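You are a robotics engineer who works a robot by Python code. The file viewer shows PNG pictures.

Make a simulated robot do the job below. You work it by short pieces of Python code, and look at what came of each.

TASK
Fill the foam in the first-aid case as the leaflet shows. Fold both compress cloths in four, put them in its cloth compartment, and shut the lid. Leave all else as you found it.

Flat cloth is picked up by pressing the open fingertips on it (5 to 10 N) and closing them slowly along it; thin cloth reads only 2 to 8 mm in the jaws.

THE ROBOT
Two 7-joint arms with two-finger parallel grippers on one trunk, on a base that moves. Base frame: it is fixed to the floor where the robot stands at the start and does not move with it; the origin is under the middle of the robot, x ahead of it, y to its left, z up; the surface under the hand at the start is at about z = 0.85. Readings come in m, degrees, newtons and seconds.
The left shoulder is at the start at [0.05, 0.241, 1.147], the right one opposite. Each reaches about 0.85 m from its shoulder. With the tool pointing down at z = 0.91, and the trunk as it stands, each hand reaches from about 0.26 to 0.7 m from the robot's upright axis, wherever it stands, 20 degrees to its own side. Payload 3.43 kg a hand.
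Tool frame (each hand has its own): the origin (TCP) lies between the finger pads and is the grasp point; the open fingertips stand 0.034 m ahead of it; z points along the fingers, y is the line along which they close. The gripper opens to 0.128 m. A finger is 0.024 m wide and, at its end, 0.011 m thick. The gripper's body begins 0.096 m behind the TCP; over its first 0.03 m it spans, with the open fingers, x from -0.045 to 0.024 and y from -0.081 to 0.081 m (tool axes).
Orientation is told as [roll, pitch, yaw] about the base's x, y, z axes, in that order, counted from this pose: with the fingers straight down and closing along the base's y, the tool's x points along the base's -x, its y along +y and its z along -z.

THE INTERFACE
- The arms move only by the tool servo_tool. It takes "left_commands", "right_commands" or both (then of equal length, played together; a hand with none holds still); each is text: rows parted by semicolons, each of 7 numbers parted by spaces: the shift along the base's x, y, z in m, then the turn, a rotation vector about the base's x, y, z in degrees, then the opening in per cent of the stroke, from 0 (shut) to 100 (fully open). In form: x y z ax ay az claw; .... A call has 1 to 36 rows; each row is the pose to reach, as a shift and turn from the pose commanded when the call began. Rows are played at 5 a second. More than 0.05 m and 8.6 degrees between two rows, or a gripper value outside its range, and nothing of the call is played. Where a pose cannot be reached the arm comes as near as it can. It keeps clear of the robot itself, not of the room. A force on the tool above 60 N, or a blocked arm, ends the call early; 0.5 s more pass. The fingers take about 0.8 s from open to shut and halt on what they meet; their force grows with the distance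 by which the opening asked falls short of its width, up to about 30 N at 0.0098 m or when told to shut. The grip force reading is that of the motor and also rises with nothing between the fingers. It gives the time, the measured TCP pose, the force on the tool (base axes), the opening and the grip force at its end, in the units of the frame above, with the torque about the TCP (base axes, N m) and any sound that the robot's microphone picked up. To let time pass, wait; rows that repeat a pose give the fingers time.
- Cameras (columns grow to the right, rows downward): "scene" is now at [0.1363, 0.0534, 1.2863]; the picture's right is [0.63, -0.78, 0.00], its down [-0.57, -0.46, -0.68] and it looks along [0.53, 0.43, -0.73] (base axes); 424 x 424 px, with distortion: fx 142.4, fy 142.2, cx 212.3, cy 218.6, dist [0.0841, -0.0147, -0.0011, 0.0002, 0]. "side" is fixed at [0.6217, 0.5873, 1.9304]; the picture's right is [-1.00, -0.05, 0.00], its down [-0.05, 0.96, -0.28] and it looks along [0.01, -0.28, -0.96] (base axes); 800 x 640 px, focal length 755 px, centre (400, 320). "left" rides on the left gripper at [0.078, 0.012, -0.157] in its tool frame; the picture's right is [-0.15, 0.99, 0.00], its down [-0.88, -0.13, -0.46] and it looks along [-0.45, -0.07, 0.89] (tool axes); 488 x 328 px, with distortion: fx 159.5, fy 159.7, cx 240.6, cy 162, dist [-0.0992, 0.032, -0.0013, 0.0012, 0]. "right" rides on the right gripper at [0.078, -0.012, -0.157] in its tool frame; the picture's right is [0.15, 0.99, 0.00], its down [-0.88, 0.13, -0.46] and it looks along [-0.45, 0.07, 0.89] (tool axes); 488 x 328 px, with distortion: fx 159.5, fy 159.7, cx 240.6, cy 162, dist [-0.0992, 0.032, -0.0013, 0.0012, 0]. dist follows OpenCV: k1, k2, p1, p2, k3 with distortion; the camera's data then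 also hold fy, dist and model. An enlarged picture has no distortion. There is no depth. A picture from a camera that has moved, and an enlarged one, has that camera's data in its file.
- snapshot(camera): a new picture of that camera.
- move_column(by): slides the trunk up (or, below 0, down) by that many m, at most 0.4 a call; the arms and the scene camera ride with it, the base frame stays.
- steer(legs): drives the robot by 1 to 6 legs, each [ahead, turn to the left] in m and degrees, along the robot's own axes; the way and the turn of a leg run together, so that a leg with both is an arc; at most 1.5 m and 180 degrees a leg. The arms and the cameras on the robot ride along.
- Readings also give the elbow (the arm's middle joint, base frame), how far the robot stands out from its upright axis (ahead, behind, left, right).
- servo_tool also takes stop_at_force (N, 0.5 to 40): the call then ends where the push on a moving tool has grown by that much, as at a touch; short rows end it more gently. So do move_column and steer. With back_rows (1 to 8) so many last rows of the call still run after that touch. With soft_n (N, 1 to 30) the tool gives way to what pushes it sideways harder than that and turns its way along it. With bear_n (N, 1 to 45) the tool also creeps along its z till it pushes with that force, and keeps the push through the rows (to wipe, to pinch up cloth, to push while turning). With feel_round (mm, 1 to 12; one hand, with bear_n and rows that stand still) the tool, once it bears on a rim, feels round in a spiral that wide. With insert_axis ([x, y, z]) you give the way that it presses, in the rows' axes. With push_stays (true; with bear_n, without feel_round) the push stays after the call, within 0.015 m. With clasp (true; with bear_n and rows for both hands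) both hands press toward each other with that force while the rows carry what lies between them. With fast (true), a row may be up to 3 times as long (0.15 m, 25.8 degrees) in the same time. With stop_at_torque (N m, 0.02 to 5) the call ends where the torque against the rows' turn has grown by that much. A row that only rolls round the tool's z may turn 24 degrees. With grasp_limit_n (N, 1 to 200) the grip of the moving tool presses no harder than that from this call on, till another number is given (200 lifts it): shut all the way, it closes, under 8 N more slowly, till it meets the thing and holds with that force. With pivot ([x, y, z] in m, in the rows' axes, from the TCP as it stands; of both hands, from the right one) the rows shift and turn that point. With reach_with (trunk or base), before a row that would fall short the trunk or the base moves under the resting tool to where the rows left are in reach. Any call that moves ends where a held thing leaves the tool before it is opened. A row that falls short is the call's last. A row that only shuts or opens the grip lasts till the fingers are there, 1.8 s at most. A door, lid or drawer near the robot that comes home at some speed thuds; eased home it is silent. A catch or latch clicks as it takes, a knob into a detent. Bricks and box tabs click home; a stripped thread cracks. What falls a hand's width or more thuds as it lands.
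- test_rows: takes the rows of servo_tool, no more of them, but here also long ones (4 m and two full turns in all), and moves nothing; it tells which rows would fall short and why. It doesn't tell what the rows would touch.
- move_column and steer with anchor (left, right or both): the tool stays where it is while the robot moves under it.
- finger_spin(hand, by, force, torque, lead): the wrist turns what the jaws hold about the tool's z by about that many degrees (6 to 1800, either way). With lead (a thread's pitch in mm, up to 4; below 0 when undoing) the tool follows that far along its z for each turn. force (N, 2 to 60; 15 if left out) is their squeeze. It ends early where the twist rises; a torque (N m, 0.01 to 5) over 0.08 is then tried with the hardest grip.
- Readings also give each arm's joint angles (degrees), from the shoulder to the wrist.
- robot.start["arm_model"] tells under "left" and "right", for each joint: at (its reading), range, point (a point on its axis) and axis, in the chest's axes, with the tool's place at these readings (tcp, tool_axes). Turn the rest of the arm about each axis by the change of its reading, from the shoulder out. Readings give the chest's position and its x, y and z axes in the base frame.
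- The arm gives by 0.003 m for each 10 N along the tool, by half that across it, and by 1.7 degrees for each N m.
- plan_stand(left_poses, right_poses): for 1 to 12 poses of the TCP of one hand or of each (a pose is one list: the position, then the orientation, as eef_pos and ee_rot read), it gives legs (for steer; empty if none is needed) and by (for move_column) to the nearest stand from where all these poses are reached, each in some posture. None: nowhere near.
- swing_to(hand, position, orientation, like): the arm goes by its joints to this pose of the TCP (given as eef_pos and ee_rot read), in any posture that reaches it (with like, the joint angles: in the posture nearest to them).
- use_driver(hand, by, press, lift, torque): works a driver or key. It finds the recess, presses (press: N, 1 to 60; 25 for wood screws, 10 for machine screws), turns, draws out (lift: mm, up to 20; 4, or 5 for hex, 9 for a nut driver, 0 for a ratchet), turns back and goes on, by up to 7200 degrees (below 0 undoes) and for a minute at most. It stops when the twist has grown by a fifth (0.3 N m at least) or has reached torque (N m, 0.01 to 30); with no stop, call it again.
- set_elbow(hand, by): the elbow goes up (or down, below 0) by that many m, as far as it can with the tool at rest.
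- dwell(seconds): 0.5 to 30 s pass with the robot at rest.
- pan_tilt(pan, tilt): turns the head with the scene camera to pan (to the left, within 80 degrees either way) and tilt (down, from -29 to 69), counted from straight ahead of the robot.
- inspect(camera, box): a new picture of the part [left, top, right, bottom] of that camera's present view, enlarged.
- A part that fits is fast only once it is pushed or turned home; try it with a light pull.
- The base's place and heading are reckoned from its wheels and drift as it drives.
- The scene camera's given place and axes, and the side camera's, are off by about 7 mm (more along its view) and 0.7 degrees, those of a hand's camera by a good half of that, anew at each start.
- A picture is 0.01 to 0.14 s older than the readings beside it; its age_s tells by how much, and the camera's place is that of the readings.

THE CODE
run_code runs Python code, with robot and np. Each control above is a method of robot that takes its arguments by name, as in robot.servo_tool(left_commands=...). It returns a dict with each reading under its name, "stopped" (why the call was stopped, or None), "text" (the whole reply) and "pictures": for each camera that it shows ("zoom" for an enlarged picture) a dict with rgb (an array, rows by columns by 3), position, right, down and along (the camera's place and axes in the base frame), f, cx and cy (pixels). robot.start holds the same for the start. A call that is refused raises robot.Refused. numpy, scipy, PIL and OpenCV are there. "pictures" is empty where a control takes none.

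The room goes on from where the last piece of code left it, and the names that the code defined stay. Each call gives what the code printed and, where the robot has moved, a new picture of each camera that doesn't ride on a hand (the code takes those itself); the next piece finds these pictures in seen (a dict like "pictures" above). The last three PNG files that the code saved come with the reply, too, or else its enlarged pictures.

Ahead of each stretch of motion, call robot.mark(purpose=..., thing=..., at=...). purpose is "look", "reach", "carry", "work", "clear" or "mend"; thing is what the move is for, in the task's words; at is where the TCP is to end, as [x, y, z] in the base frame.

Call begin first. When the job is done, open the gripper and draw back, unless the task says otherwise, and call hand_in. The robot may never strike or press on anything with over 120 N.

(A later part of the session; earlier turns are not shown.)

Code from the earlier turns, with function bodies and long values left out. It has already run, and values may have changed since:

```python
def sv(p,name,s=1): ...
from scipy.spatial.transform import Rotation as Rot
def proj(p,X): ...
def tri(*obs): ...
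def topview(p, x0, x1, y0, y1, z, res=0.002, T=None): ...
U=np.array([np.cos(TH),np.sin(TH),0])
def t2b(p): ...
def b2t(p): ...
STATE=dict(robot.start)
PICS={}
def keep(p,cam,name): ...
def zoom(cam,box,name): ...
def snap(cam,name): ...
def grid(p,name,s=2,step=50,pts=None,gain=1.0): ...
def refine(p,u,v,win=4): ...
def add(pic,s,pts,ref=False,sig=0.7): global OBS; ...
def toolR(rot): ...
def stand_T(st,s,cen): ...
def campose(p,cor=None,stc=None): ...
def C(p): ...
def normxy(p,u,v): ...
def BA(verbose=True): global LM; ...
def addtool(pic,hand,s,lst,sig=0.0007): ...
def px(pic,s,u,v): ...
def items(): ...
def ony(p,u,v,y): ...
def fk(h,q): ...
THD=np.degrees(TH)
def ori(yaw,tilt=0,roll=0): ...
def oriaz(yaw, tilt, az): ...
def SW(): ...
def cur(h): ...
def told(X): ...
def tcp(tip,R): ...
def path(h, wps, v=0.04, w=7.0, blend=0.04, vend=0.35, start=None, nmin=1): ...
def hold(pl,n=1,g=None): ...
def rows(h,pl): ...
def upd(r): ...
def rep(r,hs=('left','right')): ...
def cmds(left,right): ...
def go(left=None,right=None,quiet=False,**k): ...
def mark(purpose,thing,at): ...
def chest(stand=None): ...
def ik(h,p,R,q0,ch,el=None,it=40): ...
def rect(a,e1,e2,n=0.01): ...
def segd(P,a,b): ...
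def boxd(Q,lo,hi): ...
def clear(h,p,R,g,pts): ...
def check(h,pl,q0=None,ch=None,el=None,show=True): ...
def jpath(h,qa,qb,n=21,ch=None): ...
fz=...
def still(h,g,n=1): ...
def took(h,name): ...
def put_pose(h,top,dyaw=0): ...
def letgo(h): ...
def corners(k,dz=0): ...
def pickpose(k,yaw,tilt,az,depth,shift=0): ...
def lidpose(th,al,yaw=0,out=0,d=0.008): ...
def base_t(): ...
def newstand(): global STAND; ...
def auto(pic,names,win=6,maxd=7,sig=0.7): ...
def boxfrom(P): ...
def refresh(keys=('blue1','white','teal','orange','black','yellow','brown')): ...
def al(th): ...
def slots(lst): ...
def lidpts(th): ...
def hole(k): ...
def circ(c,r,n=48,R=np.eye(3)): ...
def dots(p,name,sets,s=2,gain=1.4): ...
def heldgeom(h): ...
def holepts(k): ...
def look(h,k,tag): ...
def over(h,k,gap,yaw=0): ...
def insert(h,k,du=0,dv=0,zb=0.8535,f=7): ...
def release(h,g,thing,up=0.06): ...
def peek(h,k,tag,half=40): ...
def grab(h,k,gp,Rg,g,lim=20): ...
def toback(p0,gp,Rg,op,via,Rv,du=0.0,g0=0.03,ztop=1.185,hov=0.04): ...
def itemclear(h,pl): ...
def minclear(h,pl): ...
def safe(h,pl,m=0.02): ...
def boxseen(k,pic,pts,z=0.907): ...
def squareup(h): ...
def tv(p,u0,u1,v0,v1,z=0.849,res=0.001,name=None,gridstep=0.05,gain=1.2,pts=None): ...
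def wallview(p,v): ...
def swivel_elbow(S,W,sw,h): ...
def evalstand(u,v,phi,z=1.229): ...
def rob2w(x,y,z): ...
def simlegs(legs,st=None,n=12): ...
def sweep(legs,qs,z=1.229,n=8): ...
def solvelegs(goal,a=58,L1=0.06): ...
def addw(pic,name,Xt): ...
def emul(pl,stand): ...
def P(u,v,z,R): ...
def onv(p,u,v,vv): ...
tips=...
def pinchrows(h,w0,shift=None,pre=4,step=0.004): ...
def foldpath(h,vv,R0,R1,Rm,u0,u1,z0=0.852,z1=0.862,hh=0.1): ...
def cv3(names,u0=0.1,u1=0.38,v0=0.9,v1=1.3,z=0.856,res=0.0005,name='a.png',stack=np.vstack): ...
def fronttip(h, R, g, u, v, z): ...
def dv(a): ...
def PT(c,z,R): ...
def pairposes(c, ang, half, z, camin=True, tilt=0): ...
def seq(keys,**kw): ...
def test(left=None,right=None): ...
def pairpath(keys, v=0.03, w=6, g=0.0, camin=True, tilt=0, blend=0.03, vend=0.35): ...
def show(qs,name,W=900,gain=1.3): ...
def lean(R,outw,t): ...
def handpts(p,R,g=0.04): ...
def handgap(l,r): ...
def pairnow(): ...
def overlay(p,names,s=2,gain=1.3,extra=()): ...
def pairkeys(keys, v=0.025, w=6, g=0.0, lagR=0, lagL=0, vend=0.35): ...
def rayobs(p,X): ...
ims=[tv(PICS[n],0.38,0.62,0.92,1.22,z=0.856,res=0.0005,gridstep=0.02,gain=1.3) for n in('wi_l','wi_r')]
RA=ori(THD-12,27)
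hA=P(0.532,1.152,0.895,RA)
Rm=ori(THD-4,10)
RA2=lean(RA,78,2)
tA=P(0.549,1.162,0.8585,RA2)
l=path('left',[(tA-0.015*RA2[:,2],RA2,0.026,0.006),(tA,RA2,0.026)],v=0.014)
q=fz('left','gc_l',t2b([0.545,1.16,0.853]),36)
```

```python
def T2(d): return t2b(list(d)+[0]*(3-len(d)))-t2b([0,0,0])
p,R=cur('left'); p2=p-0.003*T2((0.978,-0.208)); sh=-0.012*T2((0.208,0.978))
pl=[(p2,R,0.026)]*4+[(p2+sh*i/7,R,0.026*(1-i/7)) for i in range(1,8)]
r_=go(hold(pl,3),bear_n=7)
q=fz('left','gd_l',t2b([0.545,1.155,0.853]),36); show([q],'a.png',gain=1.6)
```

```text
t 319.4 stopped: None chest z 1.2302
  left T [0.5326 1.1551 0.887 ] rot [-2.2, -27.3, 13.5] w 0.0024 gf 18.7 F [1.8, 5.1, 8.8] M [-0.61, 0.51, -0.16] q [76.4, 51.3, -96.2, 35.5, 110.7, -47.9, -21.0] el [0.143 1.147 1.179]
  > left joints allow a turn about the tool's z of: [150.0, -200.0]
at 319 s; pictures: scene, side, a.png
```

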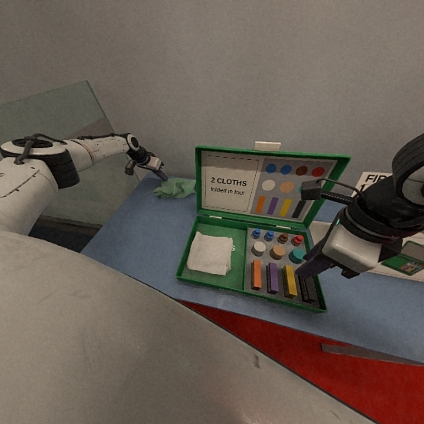

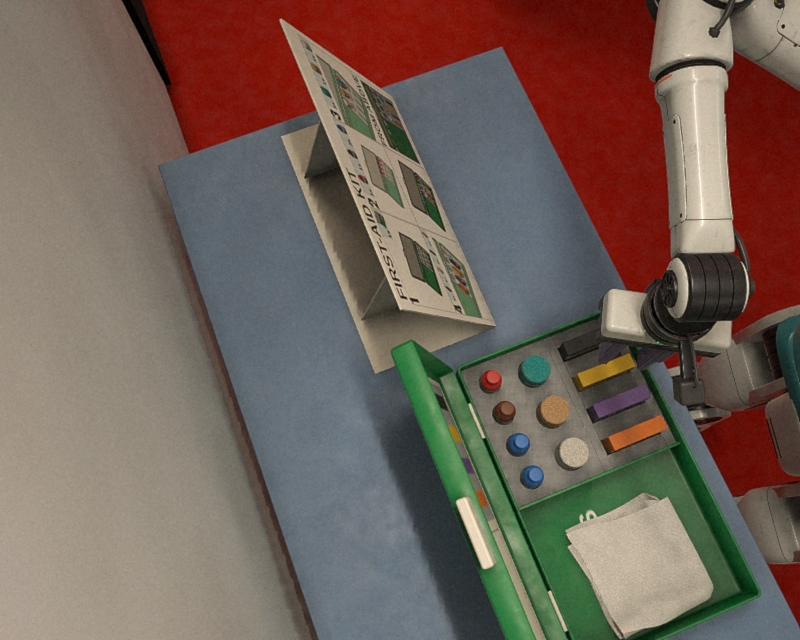

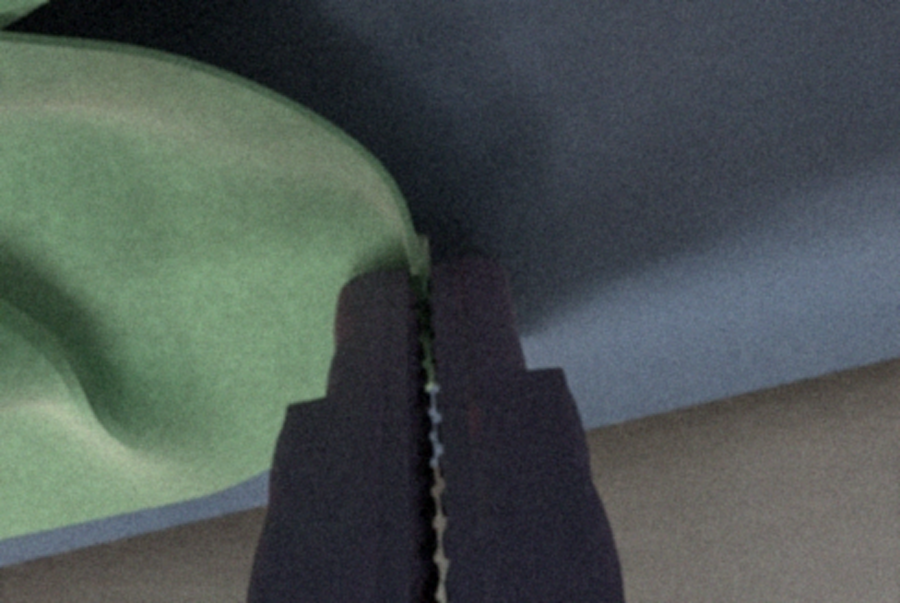

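```python
def pt(yaw,tilt,az): return lean(ori(THD+yaw),az+180,tilt)   # fingers point toward az
RT=pt(90,42,5); print(b2t(t2b([0,0,0])+RT[:,2]).round(2), b2t(t2b([0,0,0])+RT[:,0]).round(2))
p,R=cur('left')
R1=pt(10,28,-5); R2=pt(55,35,0)
l=path('left',[(p+[0,0,0.04]-0.01*U,R,0,0.02),(P(0.47,1.12,1.02,R1),R1,0,0.06),(P(0.33,1.13,1.19,R2),R2,0,0.06),(P(0.2,1.14,1.275,RT),RT,0)],v=0.028,w=7)
qL=check('left',l); test(l)
b=base_t()
q=qL
for ph in np.linspace(b[2],30,8):
    q,e,pts=ik('left',l[-1][0],RT,q,chest((b[0],b[1],ph,1.229))); print(round(ph),q.round(0),round(e,4),b2t(pts[3]).round(3),{k:(round(v[0],3),v[1]) for k,v in clear('left',l[-1][0],RT,0,pts).items() if v[0]<0.12})
sweep([[0,43]],{'right':STATE['right_joint angles']})
```

```text
[ 0.67  0.06 -0.74] [ 0.02 -1.   -0.06]
left 22 rows ikerr 0.0000 {'leaflet': (0.624, 'body', 8), 'wall': (0.06, 'fing', 0), 'lid': (0.16, 'body', 8), 'glass': (0.012, 'upper', 21)} q [ 106.   99.  -41.  125.   97. -114.  125.] elbow [-0.075  1.278  1.235] 
     qmin [  78.   53. -104.   39.   82. -114.  -19.] qmax [135.  99. -41. 125. 109. -48. 125.]
every row is in reach
-13 [ 103.   99.  -37.  125.   98. -114.  126.] 0.0 [-0.073  1.282  1.237] {'glass': (np.float64(0.009), 'upper')}
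-7 [ 100.   90.  -39.  124.   95. -111.  127.] 0.0 [-0.084  1.289  1.247] {'glass': (np.float64(0.004), 'upper')}
-1 [  99.   81.  -40.  122.   91. -109.  128.] 0.0 [-0.093  1.293  1.253] {'glass': (np.float64(0.002), 'upper')}
5 [  98.   72.  -42.  119.   88. -108.  127.] 0.0 [-0.102  1.293  1.259] {'glass': (np.float64(0.005), 'upper')}
12 [  97.   63.  -45.  115.   85. -105.  126.] 0.0 [-0.114  1.289  1.263] {'glass': (np.float64(0.01), 'upper')}
18 [  98.   54.  -48.  111.   82. -103.  125.] 0.0 [-0.128  1.283  1.268] {'glass': (np.float64(0.018), 'upper')}
24 [  98.   46.  -50.  106.   80. -100.  122.] 0.0 [-0.144  1.274  1.273] {'glass': (np.float64(0.028), 'upper')}
30 [ 98.  38. -52. 101.  79. -97. 120.] 0.0 [-0.16   1.262  1.278] {'glass': (np.float64(0.041), 'upper')}
end [-0.21   0.749 29.951] hip gap 0.058 {('right', 'lid'): (0.116, 'fing')}
at 319 s; pictures: scene, side
```

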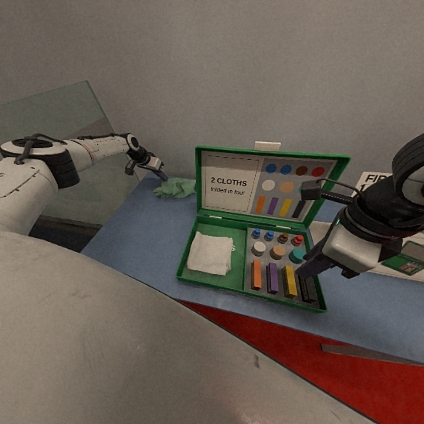

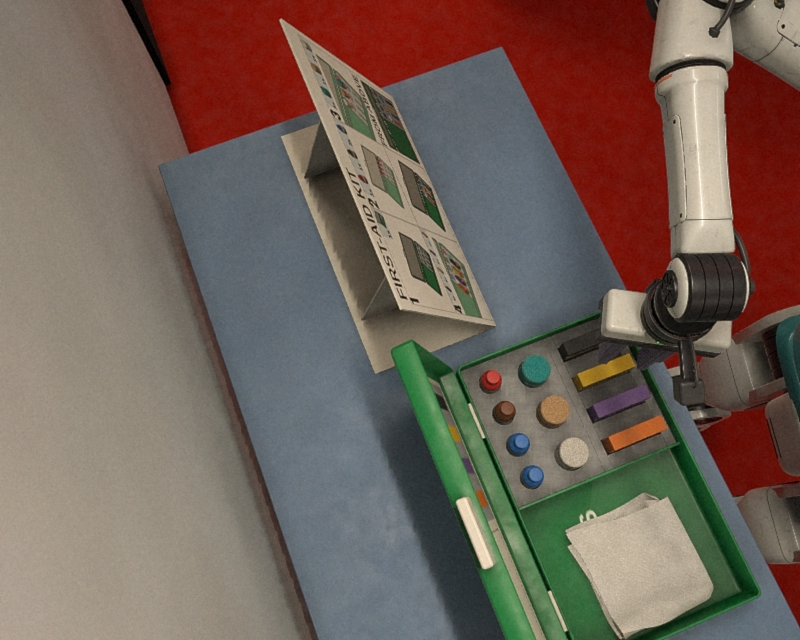

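```python
for tip,tl,az in(((0.31,1.13,1.275),40,5),((0.33,1.13,1.275),40,15),((0.33,1.12,1.275),45,25),((0.35,1.12,1.275),45,15)):
    RT=pt(90,tl,az); R2=pt(55,33,az/2)
    l=path('left',[(p+[0,0,0.04]-0.01*U,R,0,0.02),(P(0.48,1.12,1.02,R1),R1,0,0.06),(P(0.40,1.12,1.17,R2),R2,0,0.06),(P(*tip,RT),RT,0)],v=0.028,w=7)
    print(tip,tl,az); q=check('left',l); o=[]
    for ph in np.linspace(b[2],30,8):
        q,e,pts=ik('left',l[-1][0],RT,q,chest((b[0],b[1],ph,1.229))); o.append((round(float(clear('left',l[-1][0],RT,0,pts)['glass'][0]),3),round(float(e),3),int(q[5])))
    print('   ',o,q.round(0))
```

```text
(0.31, 1.13, 1.275) 40 5
left 20 rows ikerr 0.0000 {'leaflet': (0.622, 'body', 8), 'wall': (0.06, 'fing', 0), 'lid': (0.157, 'body', 8), 'glass': (0.035, 'upper', 18)} q [ 134.   85.  -83.  111.   84. -106.  122.] elbow [-0.009  1.262  1.264] 
     qmin [  78.   53. -104.   39.   81. -106.  -19.] qmax [134.  85. -83. 111. 109. -48. 122.]
    [(0.032, 0.0, -106), (0.039, 0.0, -99), (0.053, 0.0, -94), (0.069, 0.0, -89), (0.086, 0.0, -84), (0.103, 0.0, -81), (0.118, 0.0, -78), (0.135, 0.0, -76)] [117.  25. -85.  74.  92. -76. 113.]
(0.33, 1.13, 1.275) 40 15
left 20 rows ikerr 0.0000 {'leaflet': (0.615, 'cam', 13), 'wall': (0.06, 'fing', 0), 'lid': (0.155, 'body', 8), 'glass': (0.047, 'upper', 16)} q [ 132.   80.  -85.  109.   78. -108.  123.] elbow [0.012 1.251 1.281] 
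     qmin [  78.   53. -104.   39.   78. -108.  -19.] qmax [132.  81. -85. 109. 109. -48. 123.]
    [(0.05, 0.0, -108), (0.059, 0.0, -102), (0.074, 0.0, -96), (0.09, 0.0, -92), (0.106, 0.0, -88), (0.122, 0.0, -84), (0.138, 0.0, -81), (0.156, 0.0, -79)] [117.  19. -86.  69.  86. -79. 113.]
(0.33, 1.12, 1.275) 45 25
left 20 rows ikerr 0.0000 {'leaflet': (0.601, 'cam', 15), 'wall': (0.06, 'fing', 0), 'lid': (0.154, 'body', 8), 'glass': (0.051, 'upper', 12)} q [ 132.   77.  -87.  115.   72. -111.  127.] elbow [0.023 1.244 1.291] 
     qmin [  78.   53. -104.   39.   72. -111.  -19.] qmax [132.  79. -87. 115. 109. -48. 127.]
    [(0.061, 0.0, -111), (0.072, 0.0, -105), (0.086, 0.0, -100), (0.101, 0.0, -95), (0.116, 0.0, -91), (0.131, 0.0, -87), (0.146, 0.0, -84), (0.163, 0.0, -81)] [118.  17. -87.  76.  76. -81. 120.]
(0.35, 1.12, 1.275) 45 15
left 20 rows ikerr 0.0000 {'leaflet': (0.613, 'cam', 14), 'wall': (0.06, 'fing', 0), 'lid': (0.155, 'body', 8), 'glass': (0.046, 'upper', 15)} q [ 131.   80.  -86.  112.   74. -103.  125.] elbow [0.013 1.251 1.279] 
     qmin [  78.   53. -104.   39.   74. -103.  -19.] qmax [131.  81. -86. 112. 109. -48. 125.]
    [(0.049, 0.0, -103), (0.059, 0.0, -97), (0.074, 0.0, -92), (0.089, 0.0, -87), (0.105, 0.0, -83), (0.12, 0.0, -80), (0.136, 0.0, -77), (0.153, 0.0, -74)] [116.  18. -86.  72.  81. -74. 117.]
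at 319 s; pictures: none, as the robot has not moved
```

```python
RT=pt(90,42,20); R2=pt(55,33,10)
l=path('left',[(p+[0,0,0.04]-0.01*U,R,0,0.02),(P(0.48,1.12,1.02,R1),R1,0,0.06),(P(0.40,1.115,1.17,R2),R2,0,0.06),(P(0.32,1.125,1.28,RT),RT,0)],v=0.025,w=7)
if safe('left',l,0.03):
    mark('work','green compress cloth (open it out)',l[-1][0])
    r_=go(l)
    q=fz('scene','ge_s',t2b([0.32,1.125,1.06]),85); show([q],'a.png',gain=1.5)
    q=snap('left','ge_l'); show([q],'b.png',gain=1.3)
```

```text
left 22 rows ikerr 0.0000 {'leaflet': (0.607, 'cam', 15), 'wall': (0.059, 'fing', 0), 'lid': (0.153, 'body', 9), 'glass': (0.05, 'upper', 17)} q [ 133.   79.  -85.  113.   76. -111.  125.] elbow [0.015 1.249 1.286] 
     qmin [  78.   53. -104.   39.   76. -111.  -19.] qmax [133.  80. -85. 113. 109. -48. 125.]
safe True
t 324.3 stopped: None chest z 1.2307
  left T [0.2975 1.1167 1.3011] rot [-40.5, -12.8, 119.1] w 0.0024 gf 18.3 F [3.2, 3.2, -0.3] M [-0.37, 0.69, 0.02] q [129.4, 79.7, -81.4, 113.8, 76.2, -110.8, 125.4] el [0.015 1.251 1.281]
  > left joints allow a turn about the tool's z of: [290.0, -40.0]
at 325 s; pictures: scene, side, a.png, b.png
```

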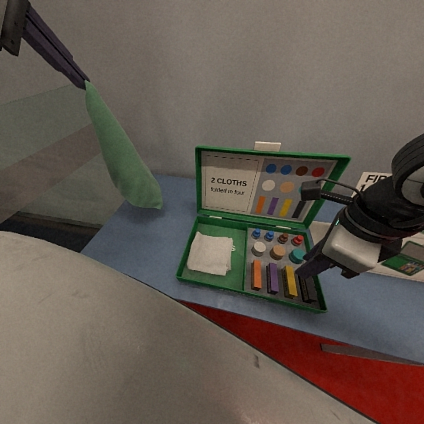

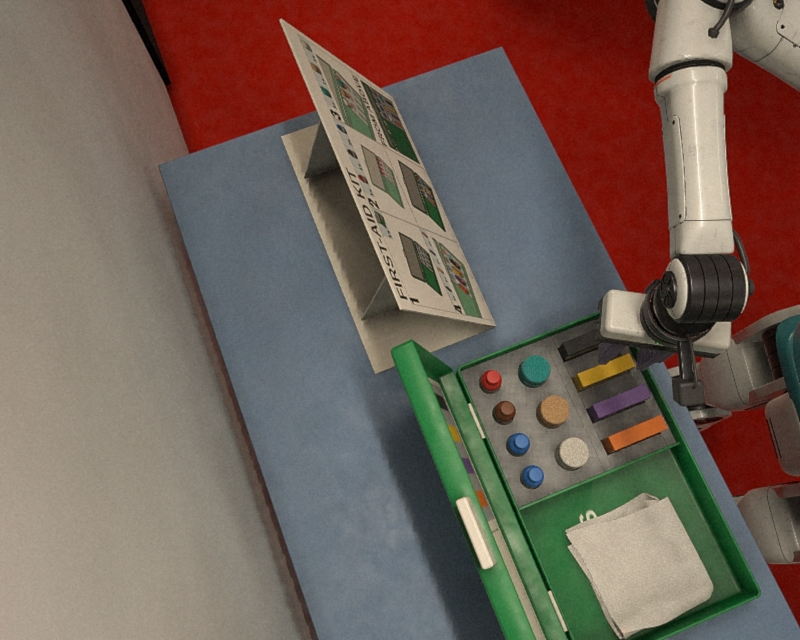

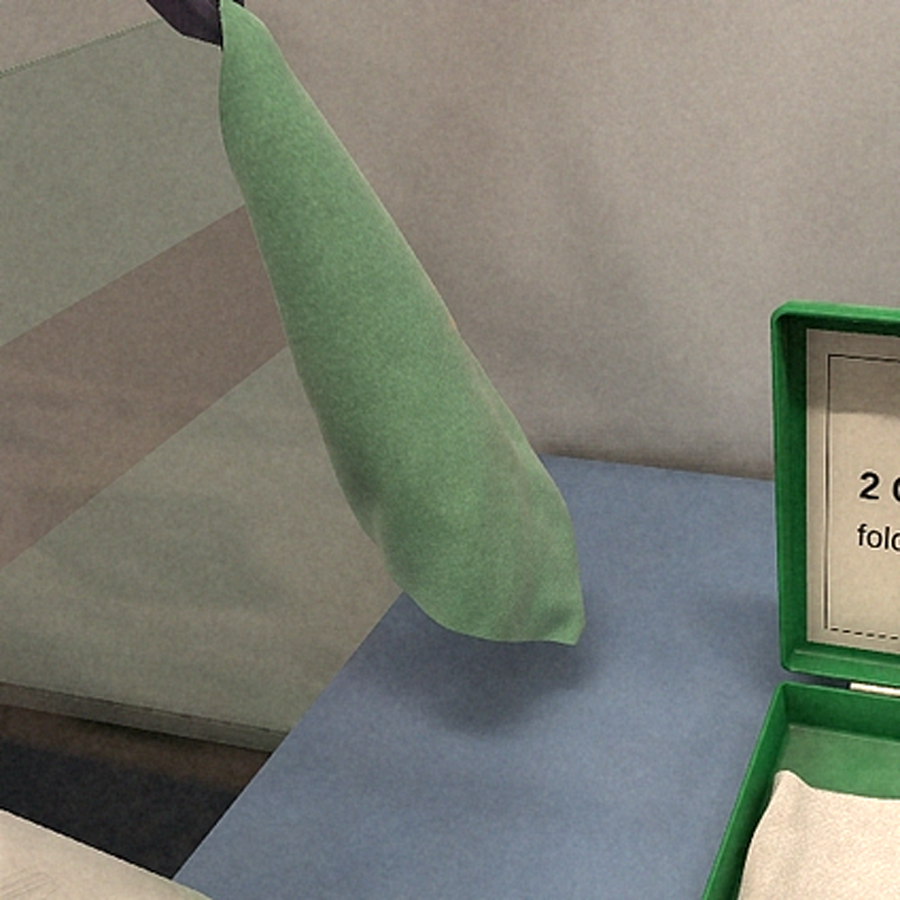

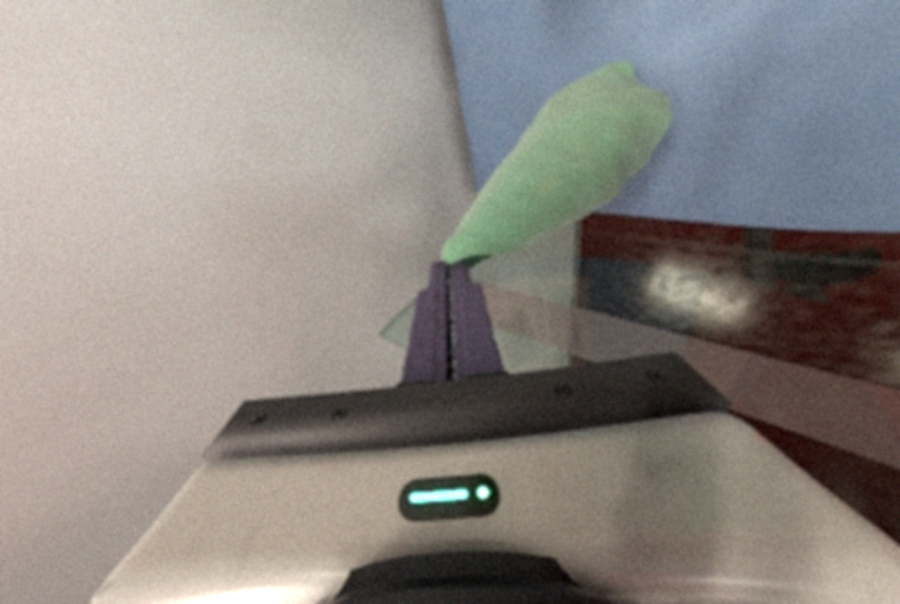

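```python
mark('work','green compress cloth (open it out)',cur('left')[0])
r_=upd(robot.steer(legs=[[0,43]],anchor='left')); newstand(); rep(r_); print(base_t())
q=fz('scene','gf_s',t2b([0.32,1.125,1.06]),85); show([q],'a.png',gain=1.5)
q=snap('left','gf_l'); q2=snap('right','gf_r'); show([q,q2],'b.png',gain=1.3)
```

```text
t 331.9 stopped: None chest z 1.23
  left T [0.3039 1.1079 1.3008] rot [-40.4, -13.0, 118.3] w 0.0024 gf 18.7 F [-1.5, 3.8, 0.5] M [-0.71, 0.01, -0.29] q [116.7, 20.0, -84.2, 75.1, 80.3, -81.5, 117.0] el [-0.094  1.186  1.366]
  right T [0.1524 0.8234 1.0339] rot [-0.2, -0.1, -53.4] w 0.0367 gf 0.1 F [-1.1, 2.5, 1.7] M [-0.34, -0.13, -0.22] q [110.5, 34.2, -104.0, 120.8, -76.2, 79.8, 10.0] el [0.247 0.543 1.319]
(np.float64(-0.2137509675507771), np.float64(0.747173664771731), np.float64(29.151411743510007))
at 332 s; pictures: scene, side, a.png, b.png
```

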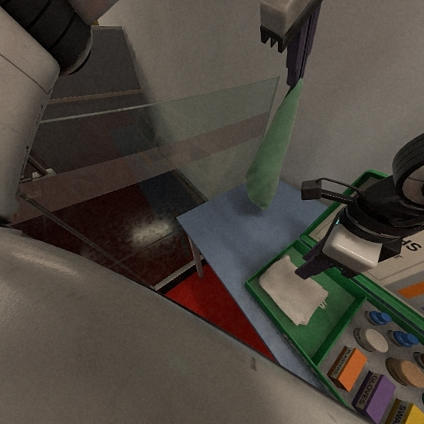

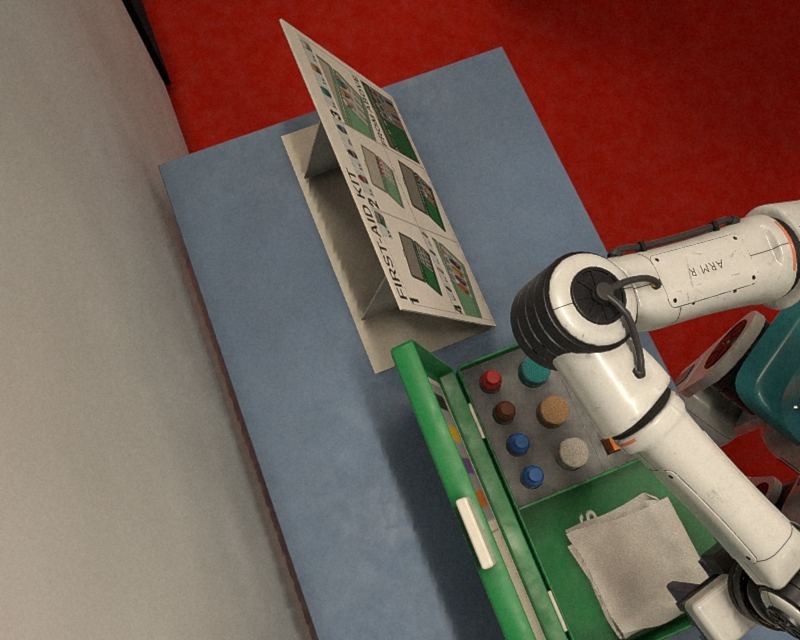

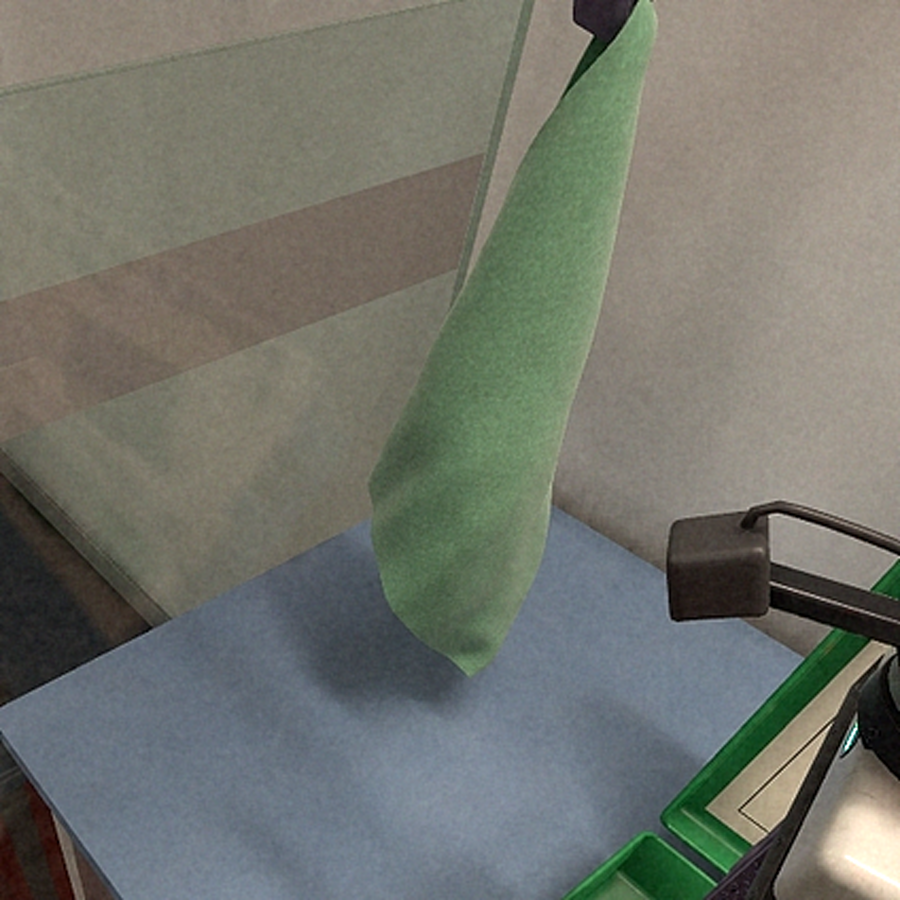

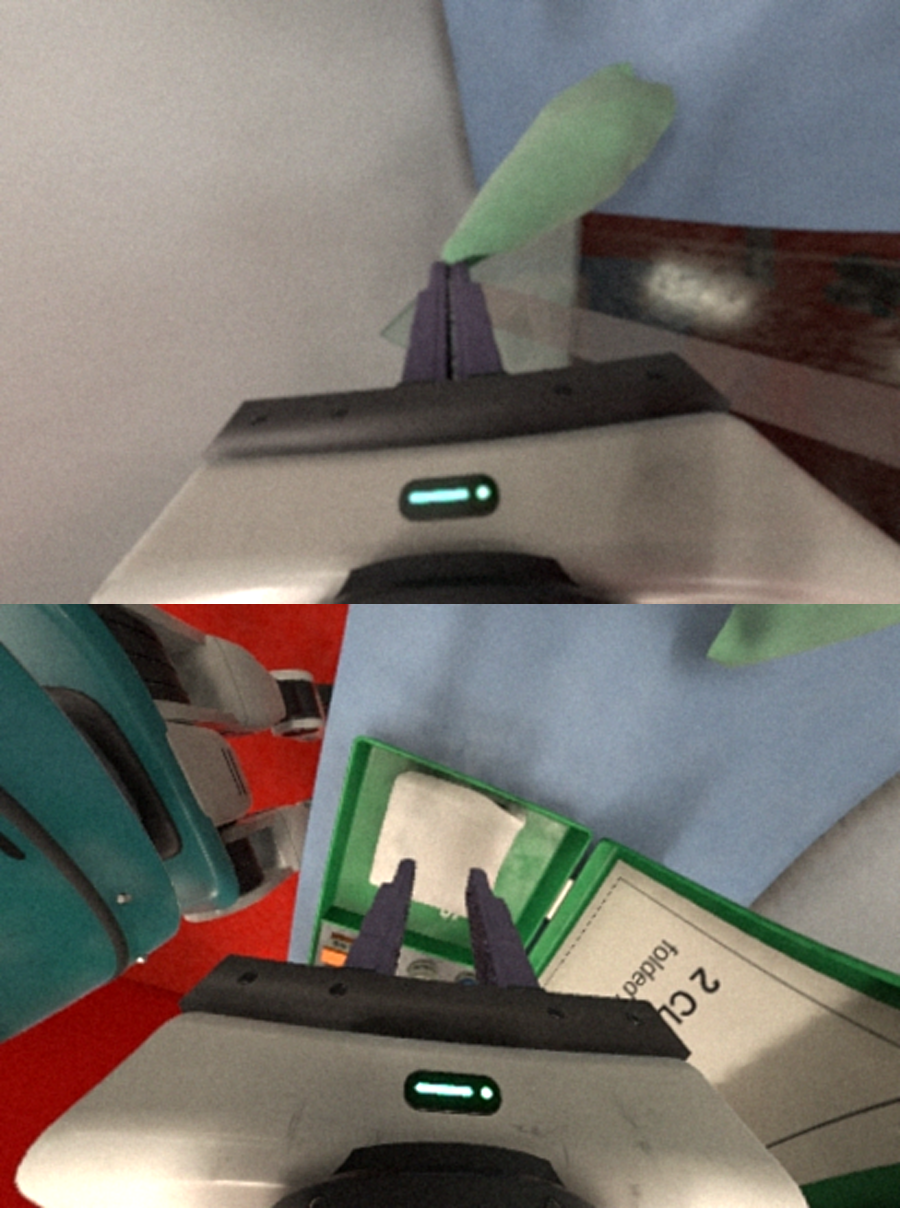

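```python
q=fz('scene','gg_s',t2b([0.31,1.14,0.98]),40); show([q],'a.png',gain=1.6)
q2=zoom('left',[270,20,400,130],'gg_l'); show([q2],'b.png',gain=1.2)
print(q['rgb'].shape,q2['rgb'].shape, b2t(np.array(C(q)['position'])), b2t(np.array(C(q2)['position'])))
```

```text
(424, 424, 3) (327, 488, 3) [-0.1022  0.8482  1.3575] [0.2024 0.9977 1.3934]
at 332 s; pictures: a.png, b.png
```

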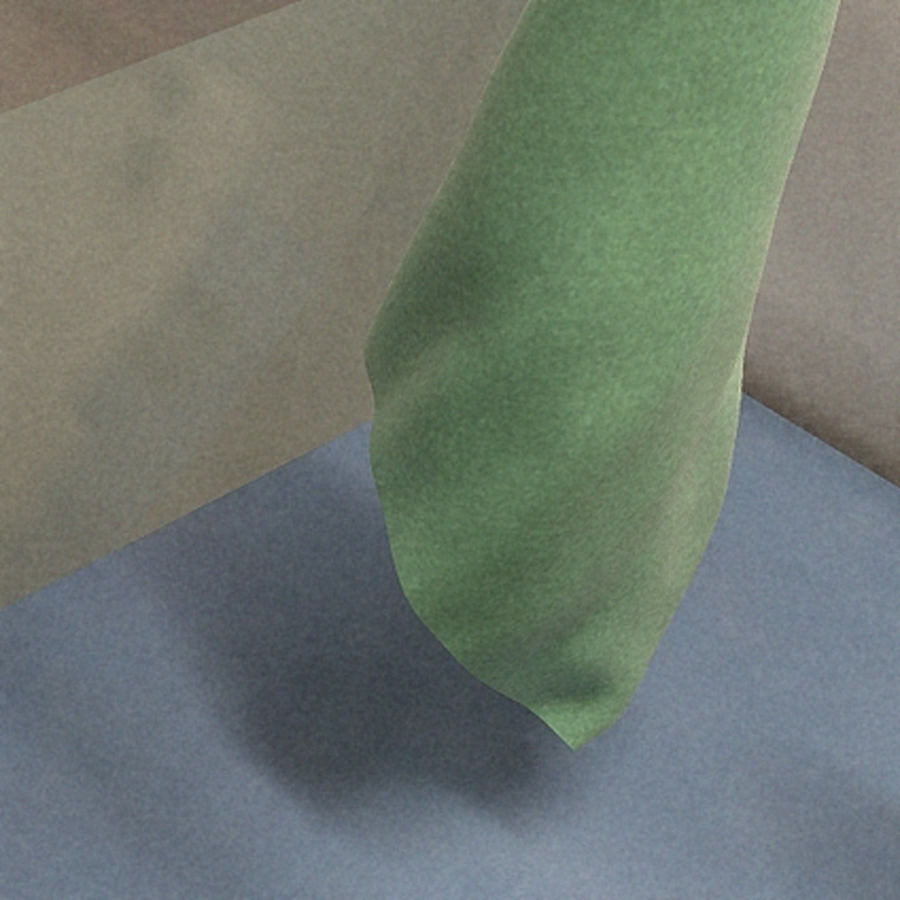

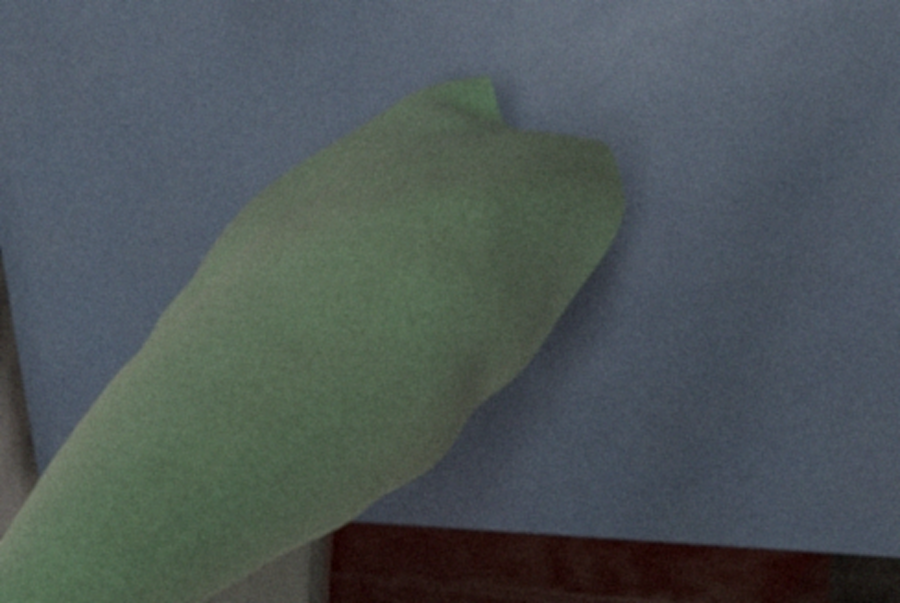

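```python
pL,RLc=cur('left'); tipL=b2t(pL+0.034*RLc[:,2]); print(tipL)
def rollz(R,a): return R@Rot.from_euler('z',a,degrees=True).as_matrix()
wps=[]
for f in(0.25,0.5,0.75,1.0):
    Rn=rollz(RLc,180*f); tp=tipL+f*(np.array([0.29,1.14,1.285])-tipL); wps.append((P(*tp,Rn),Rn,0,0.001))
l=path('left',wps,v=0.03,w=8)
RB=pt(-120,62,60)
r=path('right',[(P(0.17,0.90,1.01,pt(-100,30,65)),pt(-100,30,65),0.045),(P(0.2,0.985,1.01,RB),RB,0.05)],v=0.02,w=5)
check('left',l); check('right',r); print(min(handgap(l,r))); t=robot.test_rows(**cmds(l,r))['text']; print(t[:300])
```

```text
[0.3254 1.1152 1.2756]
left 25 rows ikerr 0.0000 {'leaflet': (0.621, 'cam', 0), 'wall': (0.281, 'fing', 0), 'lid': (0.241, 'fing', 5), 'glass': (0.148, 'upper', 22)} q [122.  28. -89.  82.  86. -80. -63.] elbow [-0.133  1.208  1.38 ] 
     qmin [117.  20. -89.  75.  80. -81. -63.] qmax [122.  28. -84.  82.  86. -80. 114.]
right 17 rows ikerr 0.0330 {'leaflet': (0.1, 'upper', 14), 'wall': (0.305, 'upper', 16), 'lid': (0.053, 'upper', 15), 'glass': (0.333, 'fing', 16)} q [  90.   36. -108.  134. -163.   66.   90.] elbow [0.26  0.538 1.225] 
     qmin [  78.   35. -108.  122. -163.   61.   12.] qmax [111.  40. -97. 137. -77.  78.  90.]
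0.111
right hand would fall short: row 16, 17, 18, 19, 20, 21, 22, 23, 24, 25 (row 16: joint 5 at its end (1 is at the shoulder); short by 0.005 m and 3.0 degrees; another posture of the arm reaches the last pose; with reach_with the robot looks for a place from which the rows are in reach)
at 332 s; pictures: scene, side
```

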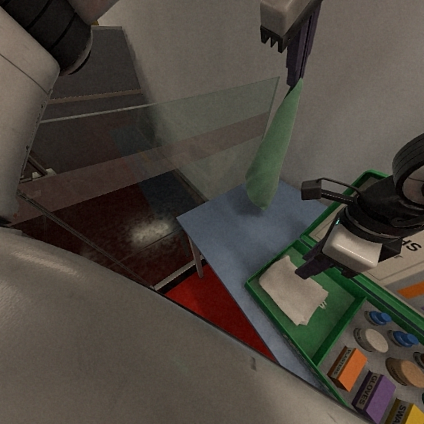

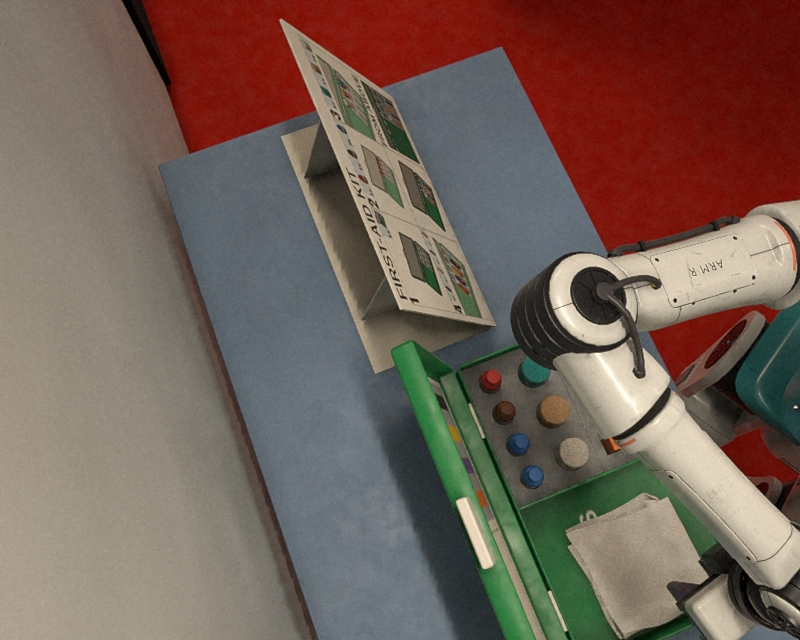

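```python
RB=pt(-102,45,78)
r=path('right',[(P(0.215,0.975,1.02,RB),RB,0.05)],v=0.012,w=3)
check('right',r); print(min(handgap(l,r))); t=robot.test_rows(**cmds(l,r))['text']; print(t[:300])
if 'every row' in t:
    mark('reach','green compress cloth (second corner)',r[-1][0])
    r_=go(l,r)
    q=fz('scene','gh_s',t2b([0.29,1.14,1.05]),80); show([q],'a.png',gain=1.5)
    q=snap('left','gh_l'); q2=snap('right','gh_r'); show([q,q2],'b.png',gain=1.3)
```

```text
right 19 rows ikerr 0.0000 {'leaflet': (0.136, 'upper', 18), 'wall': (0.311, 'upper', 17), 'lid': (0.086, 'body', 18), 'glass': (0.352, 'fing', 18)} q [  97.   43. -101.  124. -121.   46.   46.] elbow [0.254 0.501 1.254] 
     qmin [  97.   35. -104.  121. -121.   46.   10.] qmax [ 110.   43. -101.  124.  -77.   79.   46.]
0.109
every row is in reach
t 337.5 stopped: None chest z 1.2301
  left T [0.2688 1.133  1.3103] rot [40.5, 12.8, -61.6] w 0.0019 gf 29.9 F [-0.2, 3.5, 0.3] M [-0.47, 0.02, -0.1] q [121.1, 27.6, -87.9, 81.8, 85.3, -80.2, -63.2] el [-0.133  1.208  1.377]
  right T [0.2098 0.9513 1.0446] rot [0.0, 44.8, -77.7] w 0.0497 gf 0.0 F [2.1, 2.9, -0.6] M [-0.11, 0.38, 0.31] q [96.4, 43.2, -100.8, 123.9, -120.2, 46.1, 45.6] el [0.255 0.502 1.253]
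  > left joints allow a turn about the tool's z of: [100.0, -230.0]
  > right joints allow a turn about the tool's z of: [190.0, -280.0]
at 338 s; pictures: scene, side, a.png, b.png
```

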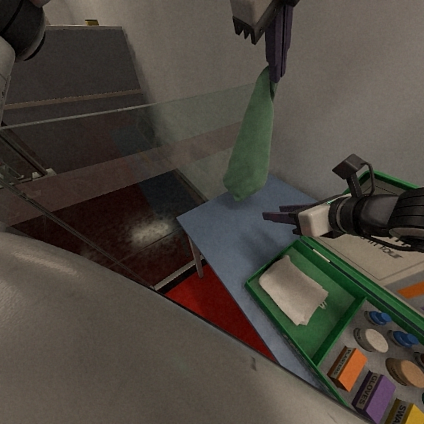

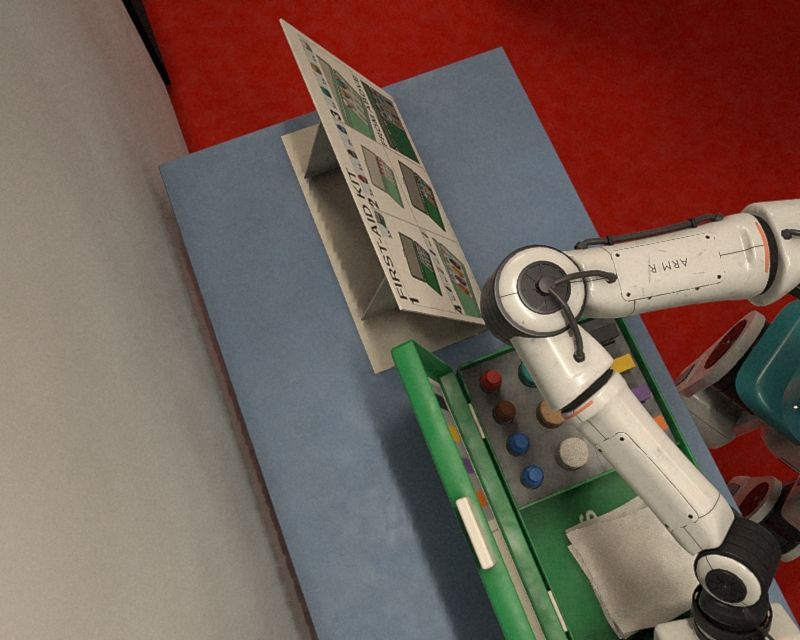

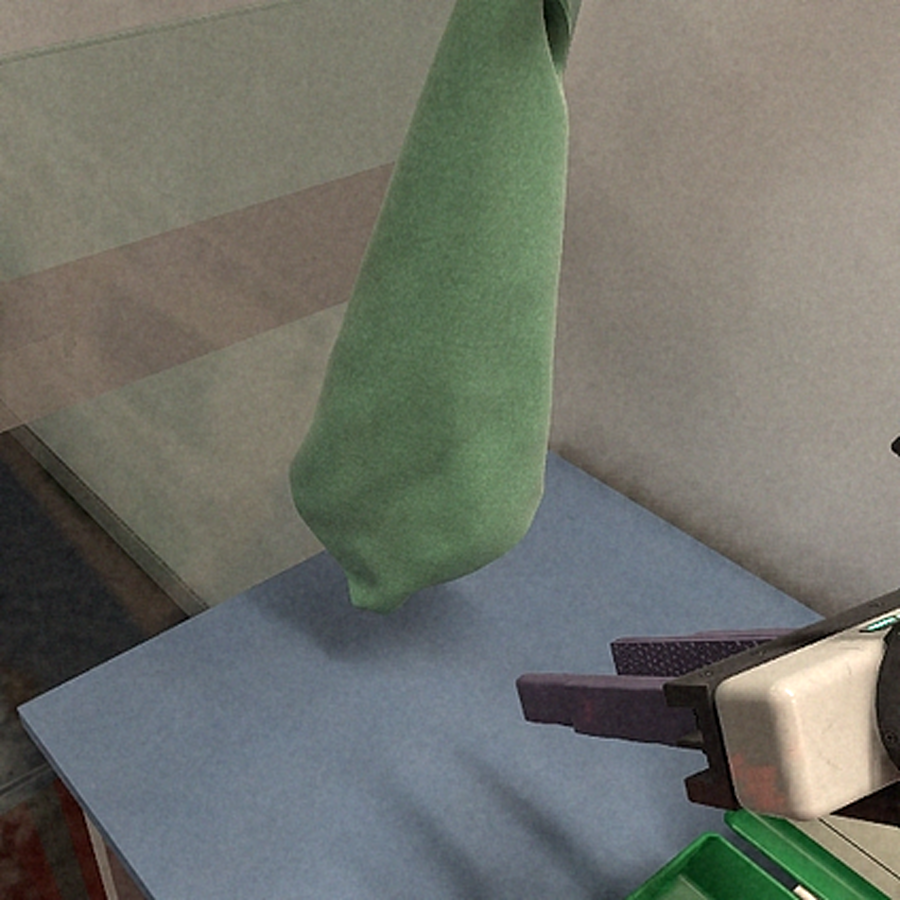

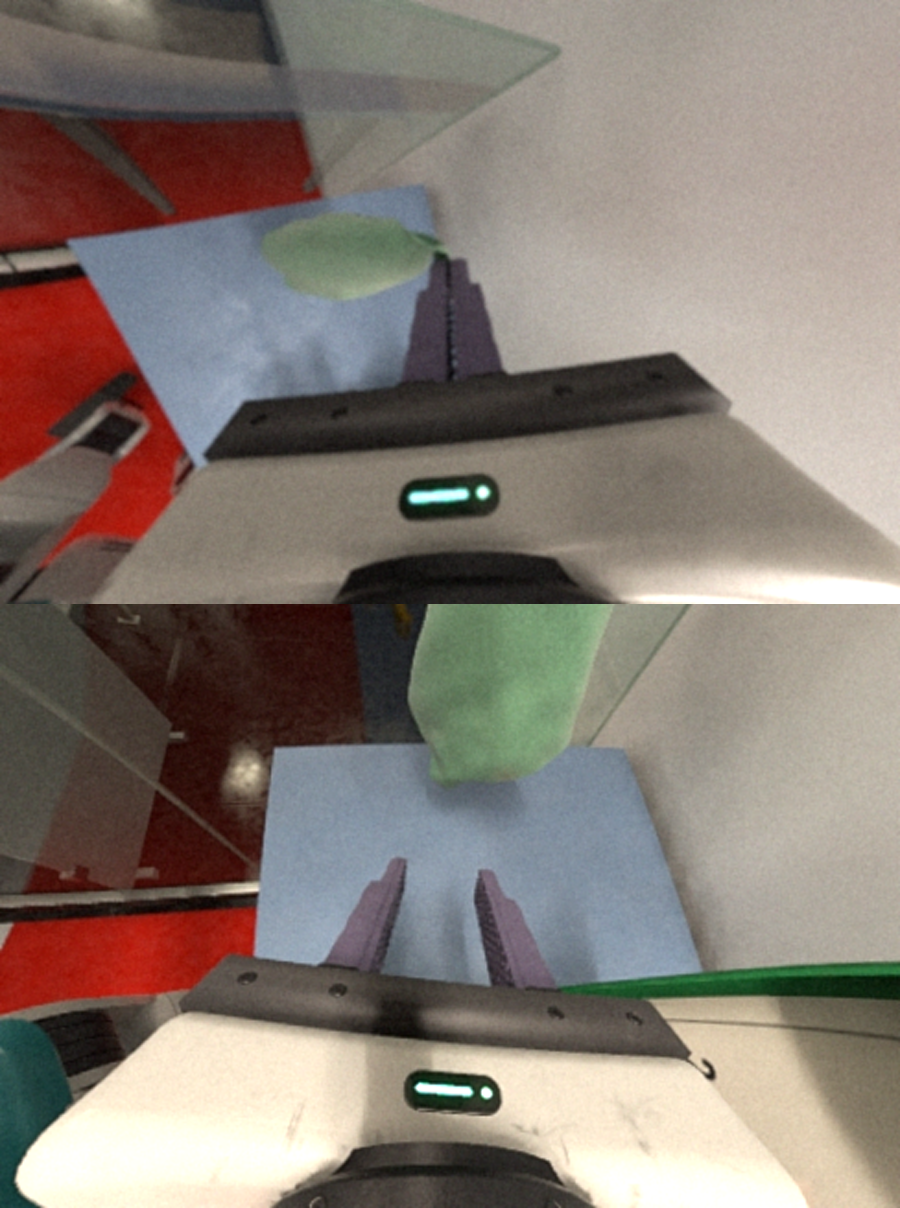

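```python
pL,RLc=cur('left')
Ra=pt(-90,42,12); Rb=pt(-90,36,5); Rc_=pt(-90,5,0)
l=path('left',[(P(0.385,1.115,1.27,Ra),Ra,0,0.02),(P(0.39,1.115,1.245,Ra),Ra,0,0.015),(P(0.33,1.12,1.205,Rb),Rb,0,0.03),(P(0.055,1.15,0.925,Rc_),Rc_,0)],v=0.028,w=7)
print(Rot.from_matrix(Ra@RLc.T).magnitude()*57.3)
ok=safe('left',l,0.015); print(min(handgap(l,still('right',0.05))))
if ok:
    mark('work','green compress cloth (open it out)',l[-1][0])
    r_=go(l)
    q=fz('scene','gi_s',t2b([0.25,1.13,0.87]),55); show([q],'a.png',gain=1.5)
    q=snap('left','gi_l'); q2=snap('right','gi_r'); show([q,q2],'b.png',gain=1.3)
```

```text
4.998380021474543
left 22 rows ikerr 0.0000 {'leaflet': (0.658, 'body', 4), 'wall': (0.219, 'fing', 4), 'lid': (0.218, 'fing', 5), 'glass': (0.004, 'upper', 21)} q [  95.   55. -103.  115.   86.  -77.  -58.] elbow [-0.232  1.287  1.242] 
     qmin [  95.   13. -103.   60.   85.  -79.  -70.] qmax [120.  55. -88. 115.  90. -72. -58.]
safe False
0.139
at 339 s; pictures: scene, side
```

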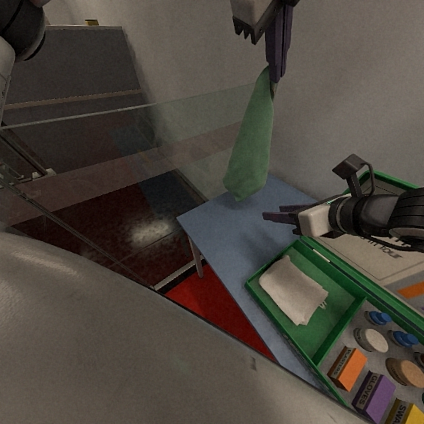

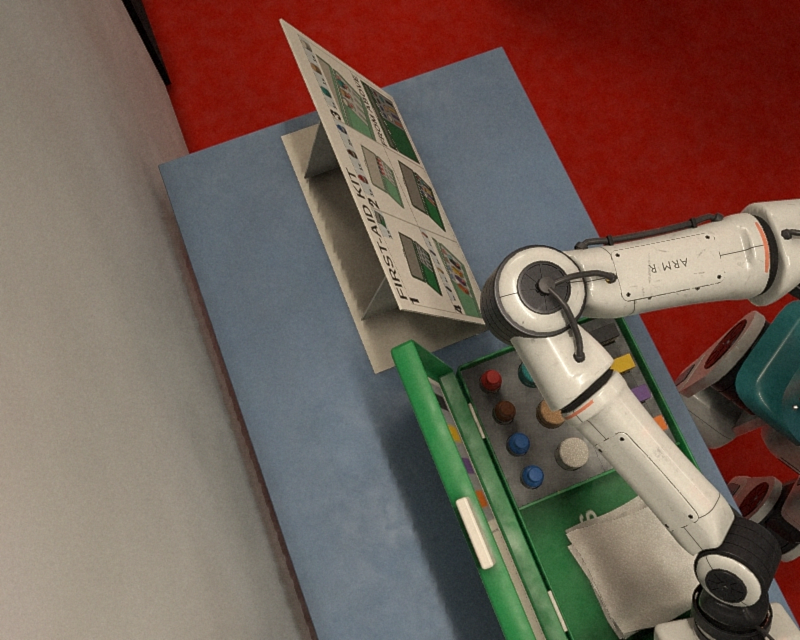

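```python
Rc_=pt(-90,-4,0)
l=path('left',[(P(0.385,1.12,1.27,Ra),Ra,0,0.02),(P(0.39,1.12,1.245,Ra),Ra,0,0.015),(P(0.33,1.12,1.205,Rb),Rb,0,0.03),(P(0.06,1.115,0.93,Rc_),Rc_,0)],v=0.028,w=7)
ok=safe('left',l,0.015); print(min(handgap(l,still('right',0.05))))
if ok:
    mark('work','green compress cloth (open it out)',l[-1][0])
    r_=go(l)
    q=fz('scene','gi_s',t2b([0.25,1.13,0.87]),55); show([q],'a.png',gain=1.5)
    q=snap('left','gi_l'); q2=snap('right','gi_r'); show([q,q2],'b.png',gain=1.3)
```

```text
left 22 rows ikerr 0.0000 {'leaflet': (0.658, 'body', 15), 'wall': (0.218, 'fing', 4), 'lid': (0.217, 'fing', 8), 'glass': (0.022, 'upper', 21)} q [  96.   44. -103.  109.   93.  -84.  -55.] elbow [-0.173  1.271  1.249] 
     qmin [  96.   13. -103.   59.   85.  -84.  -70.] qmax [120.  44. -88. 109.  94. -72. -55.]
safe True
0.128
t 343.5 stopped: None chest z 1.2305
  left T [0.0616 1.1151 0.9636] rot [-4.1, -0.1, -65.6] w 0.0019 gf 30.0 F [1.5, 1.2, 0.4] M [-0.26, 0.22, 0.11] q [95.8, 43.7, -103.1, 108.7, 93.7, -83.4, -55.0] el [-0.173  1.271  1.25 ]
  > left joints allow a turn about the tool's z of: [110.0, -230.0]
at 344 s; pictures: scene, side, a.png, b.png
```

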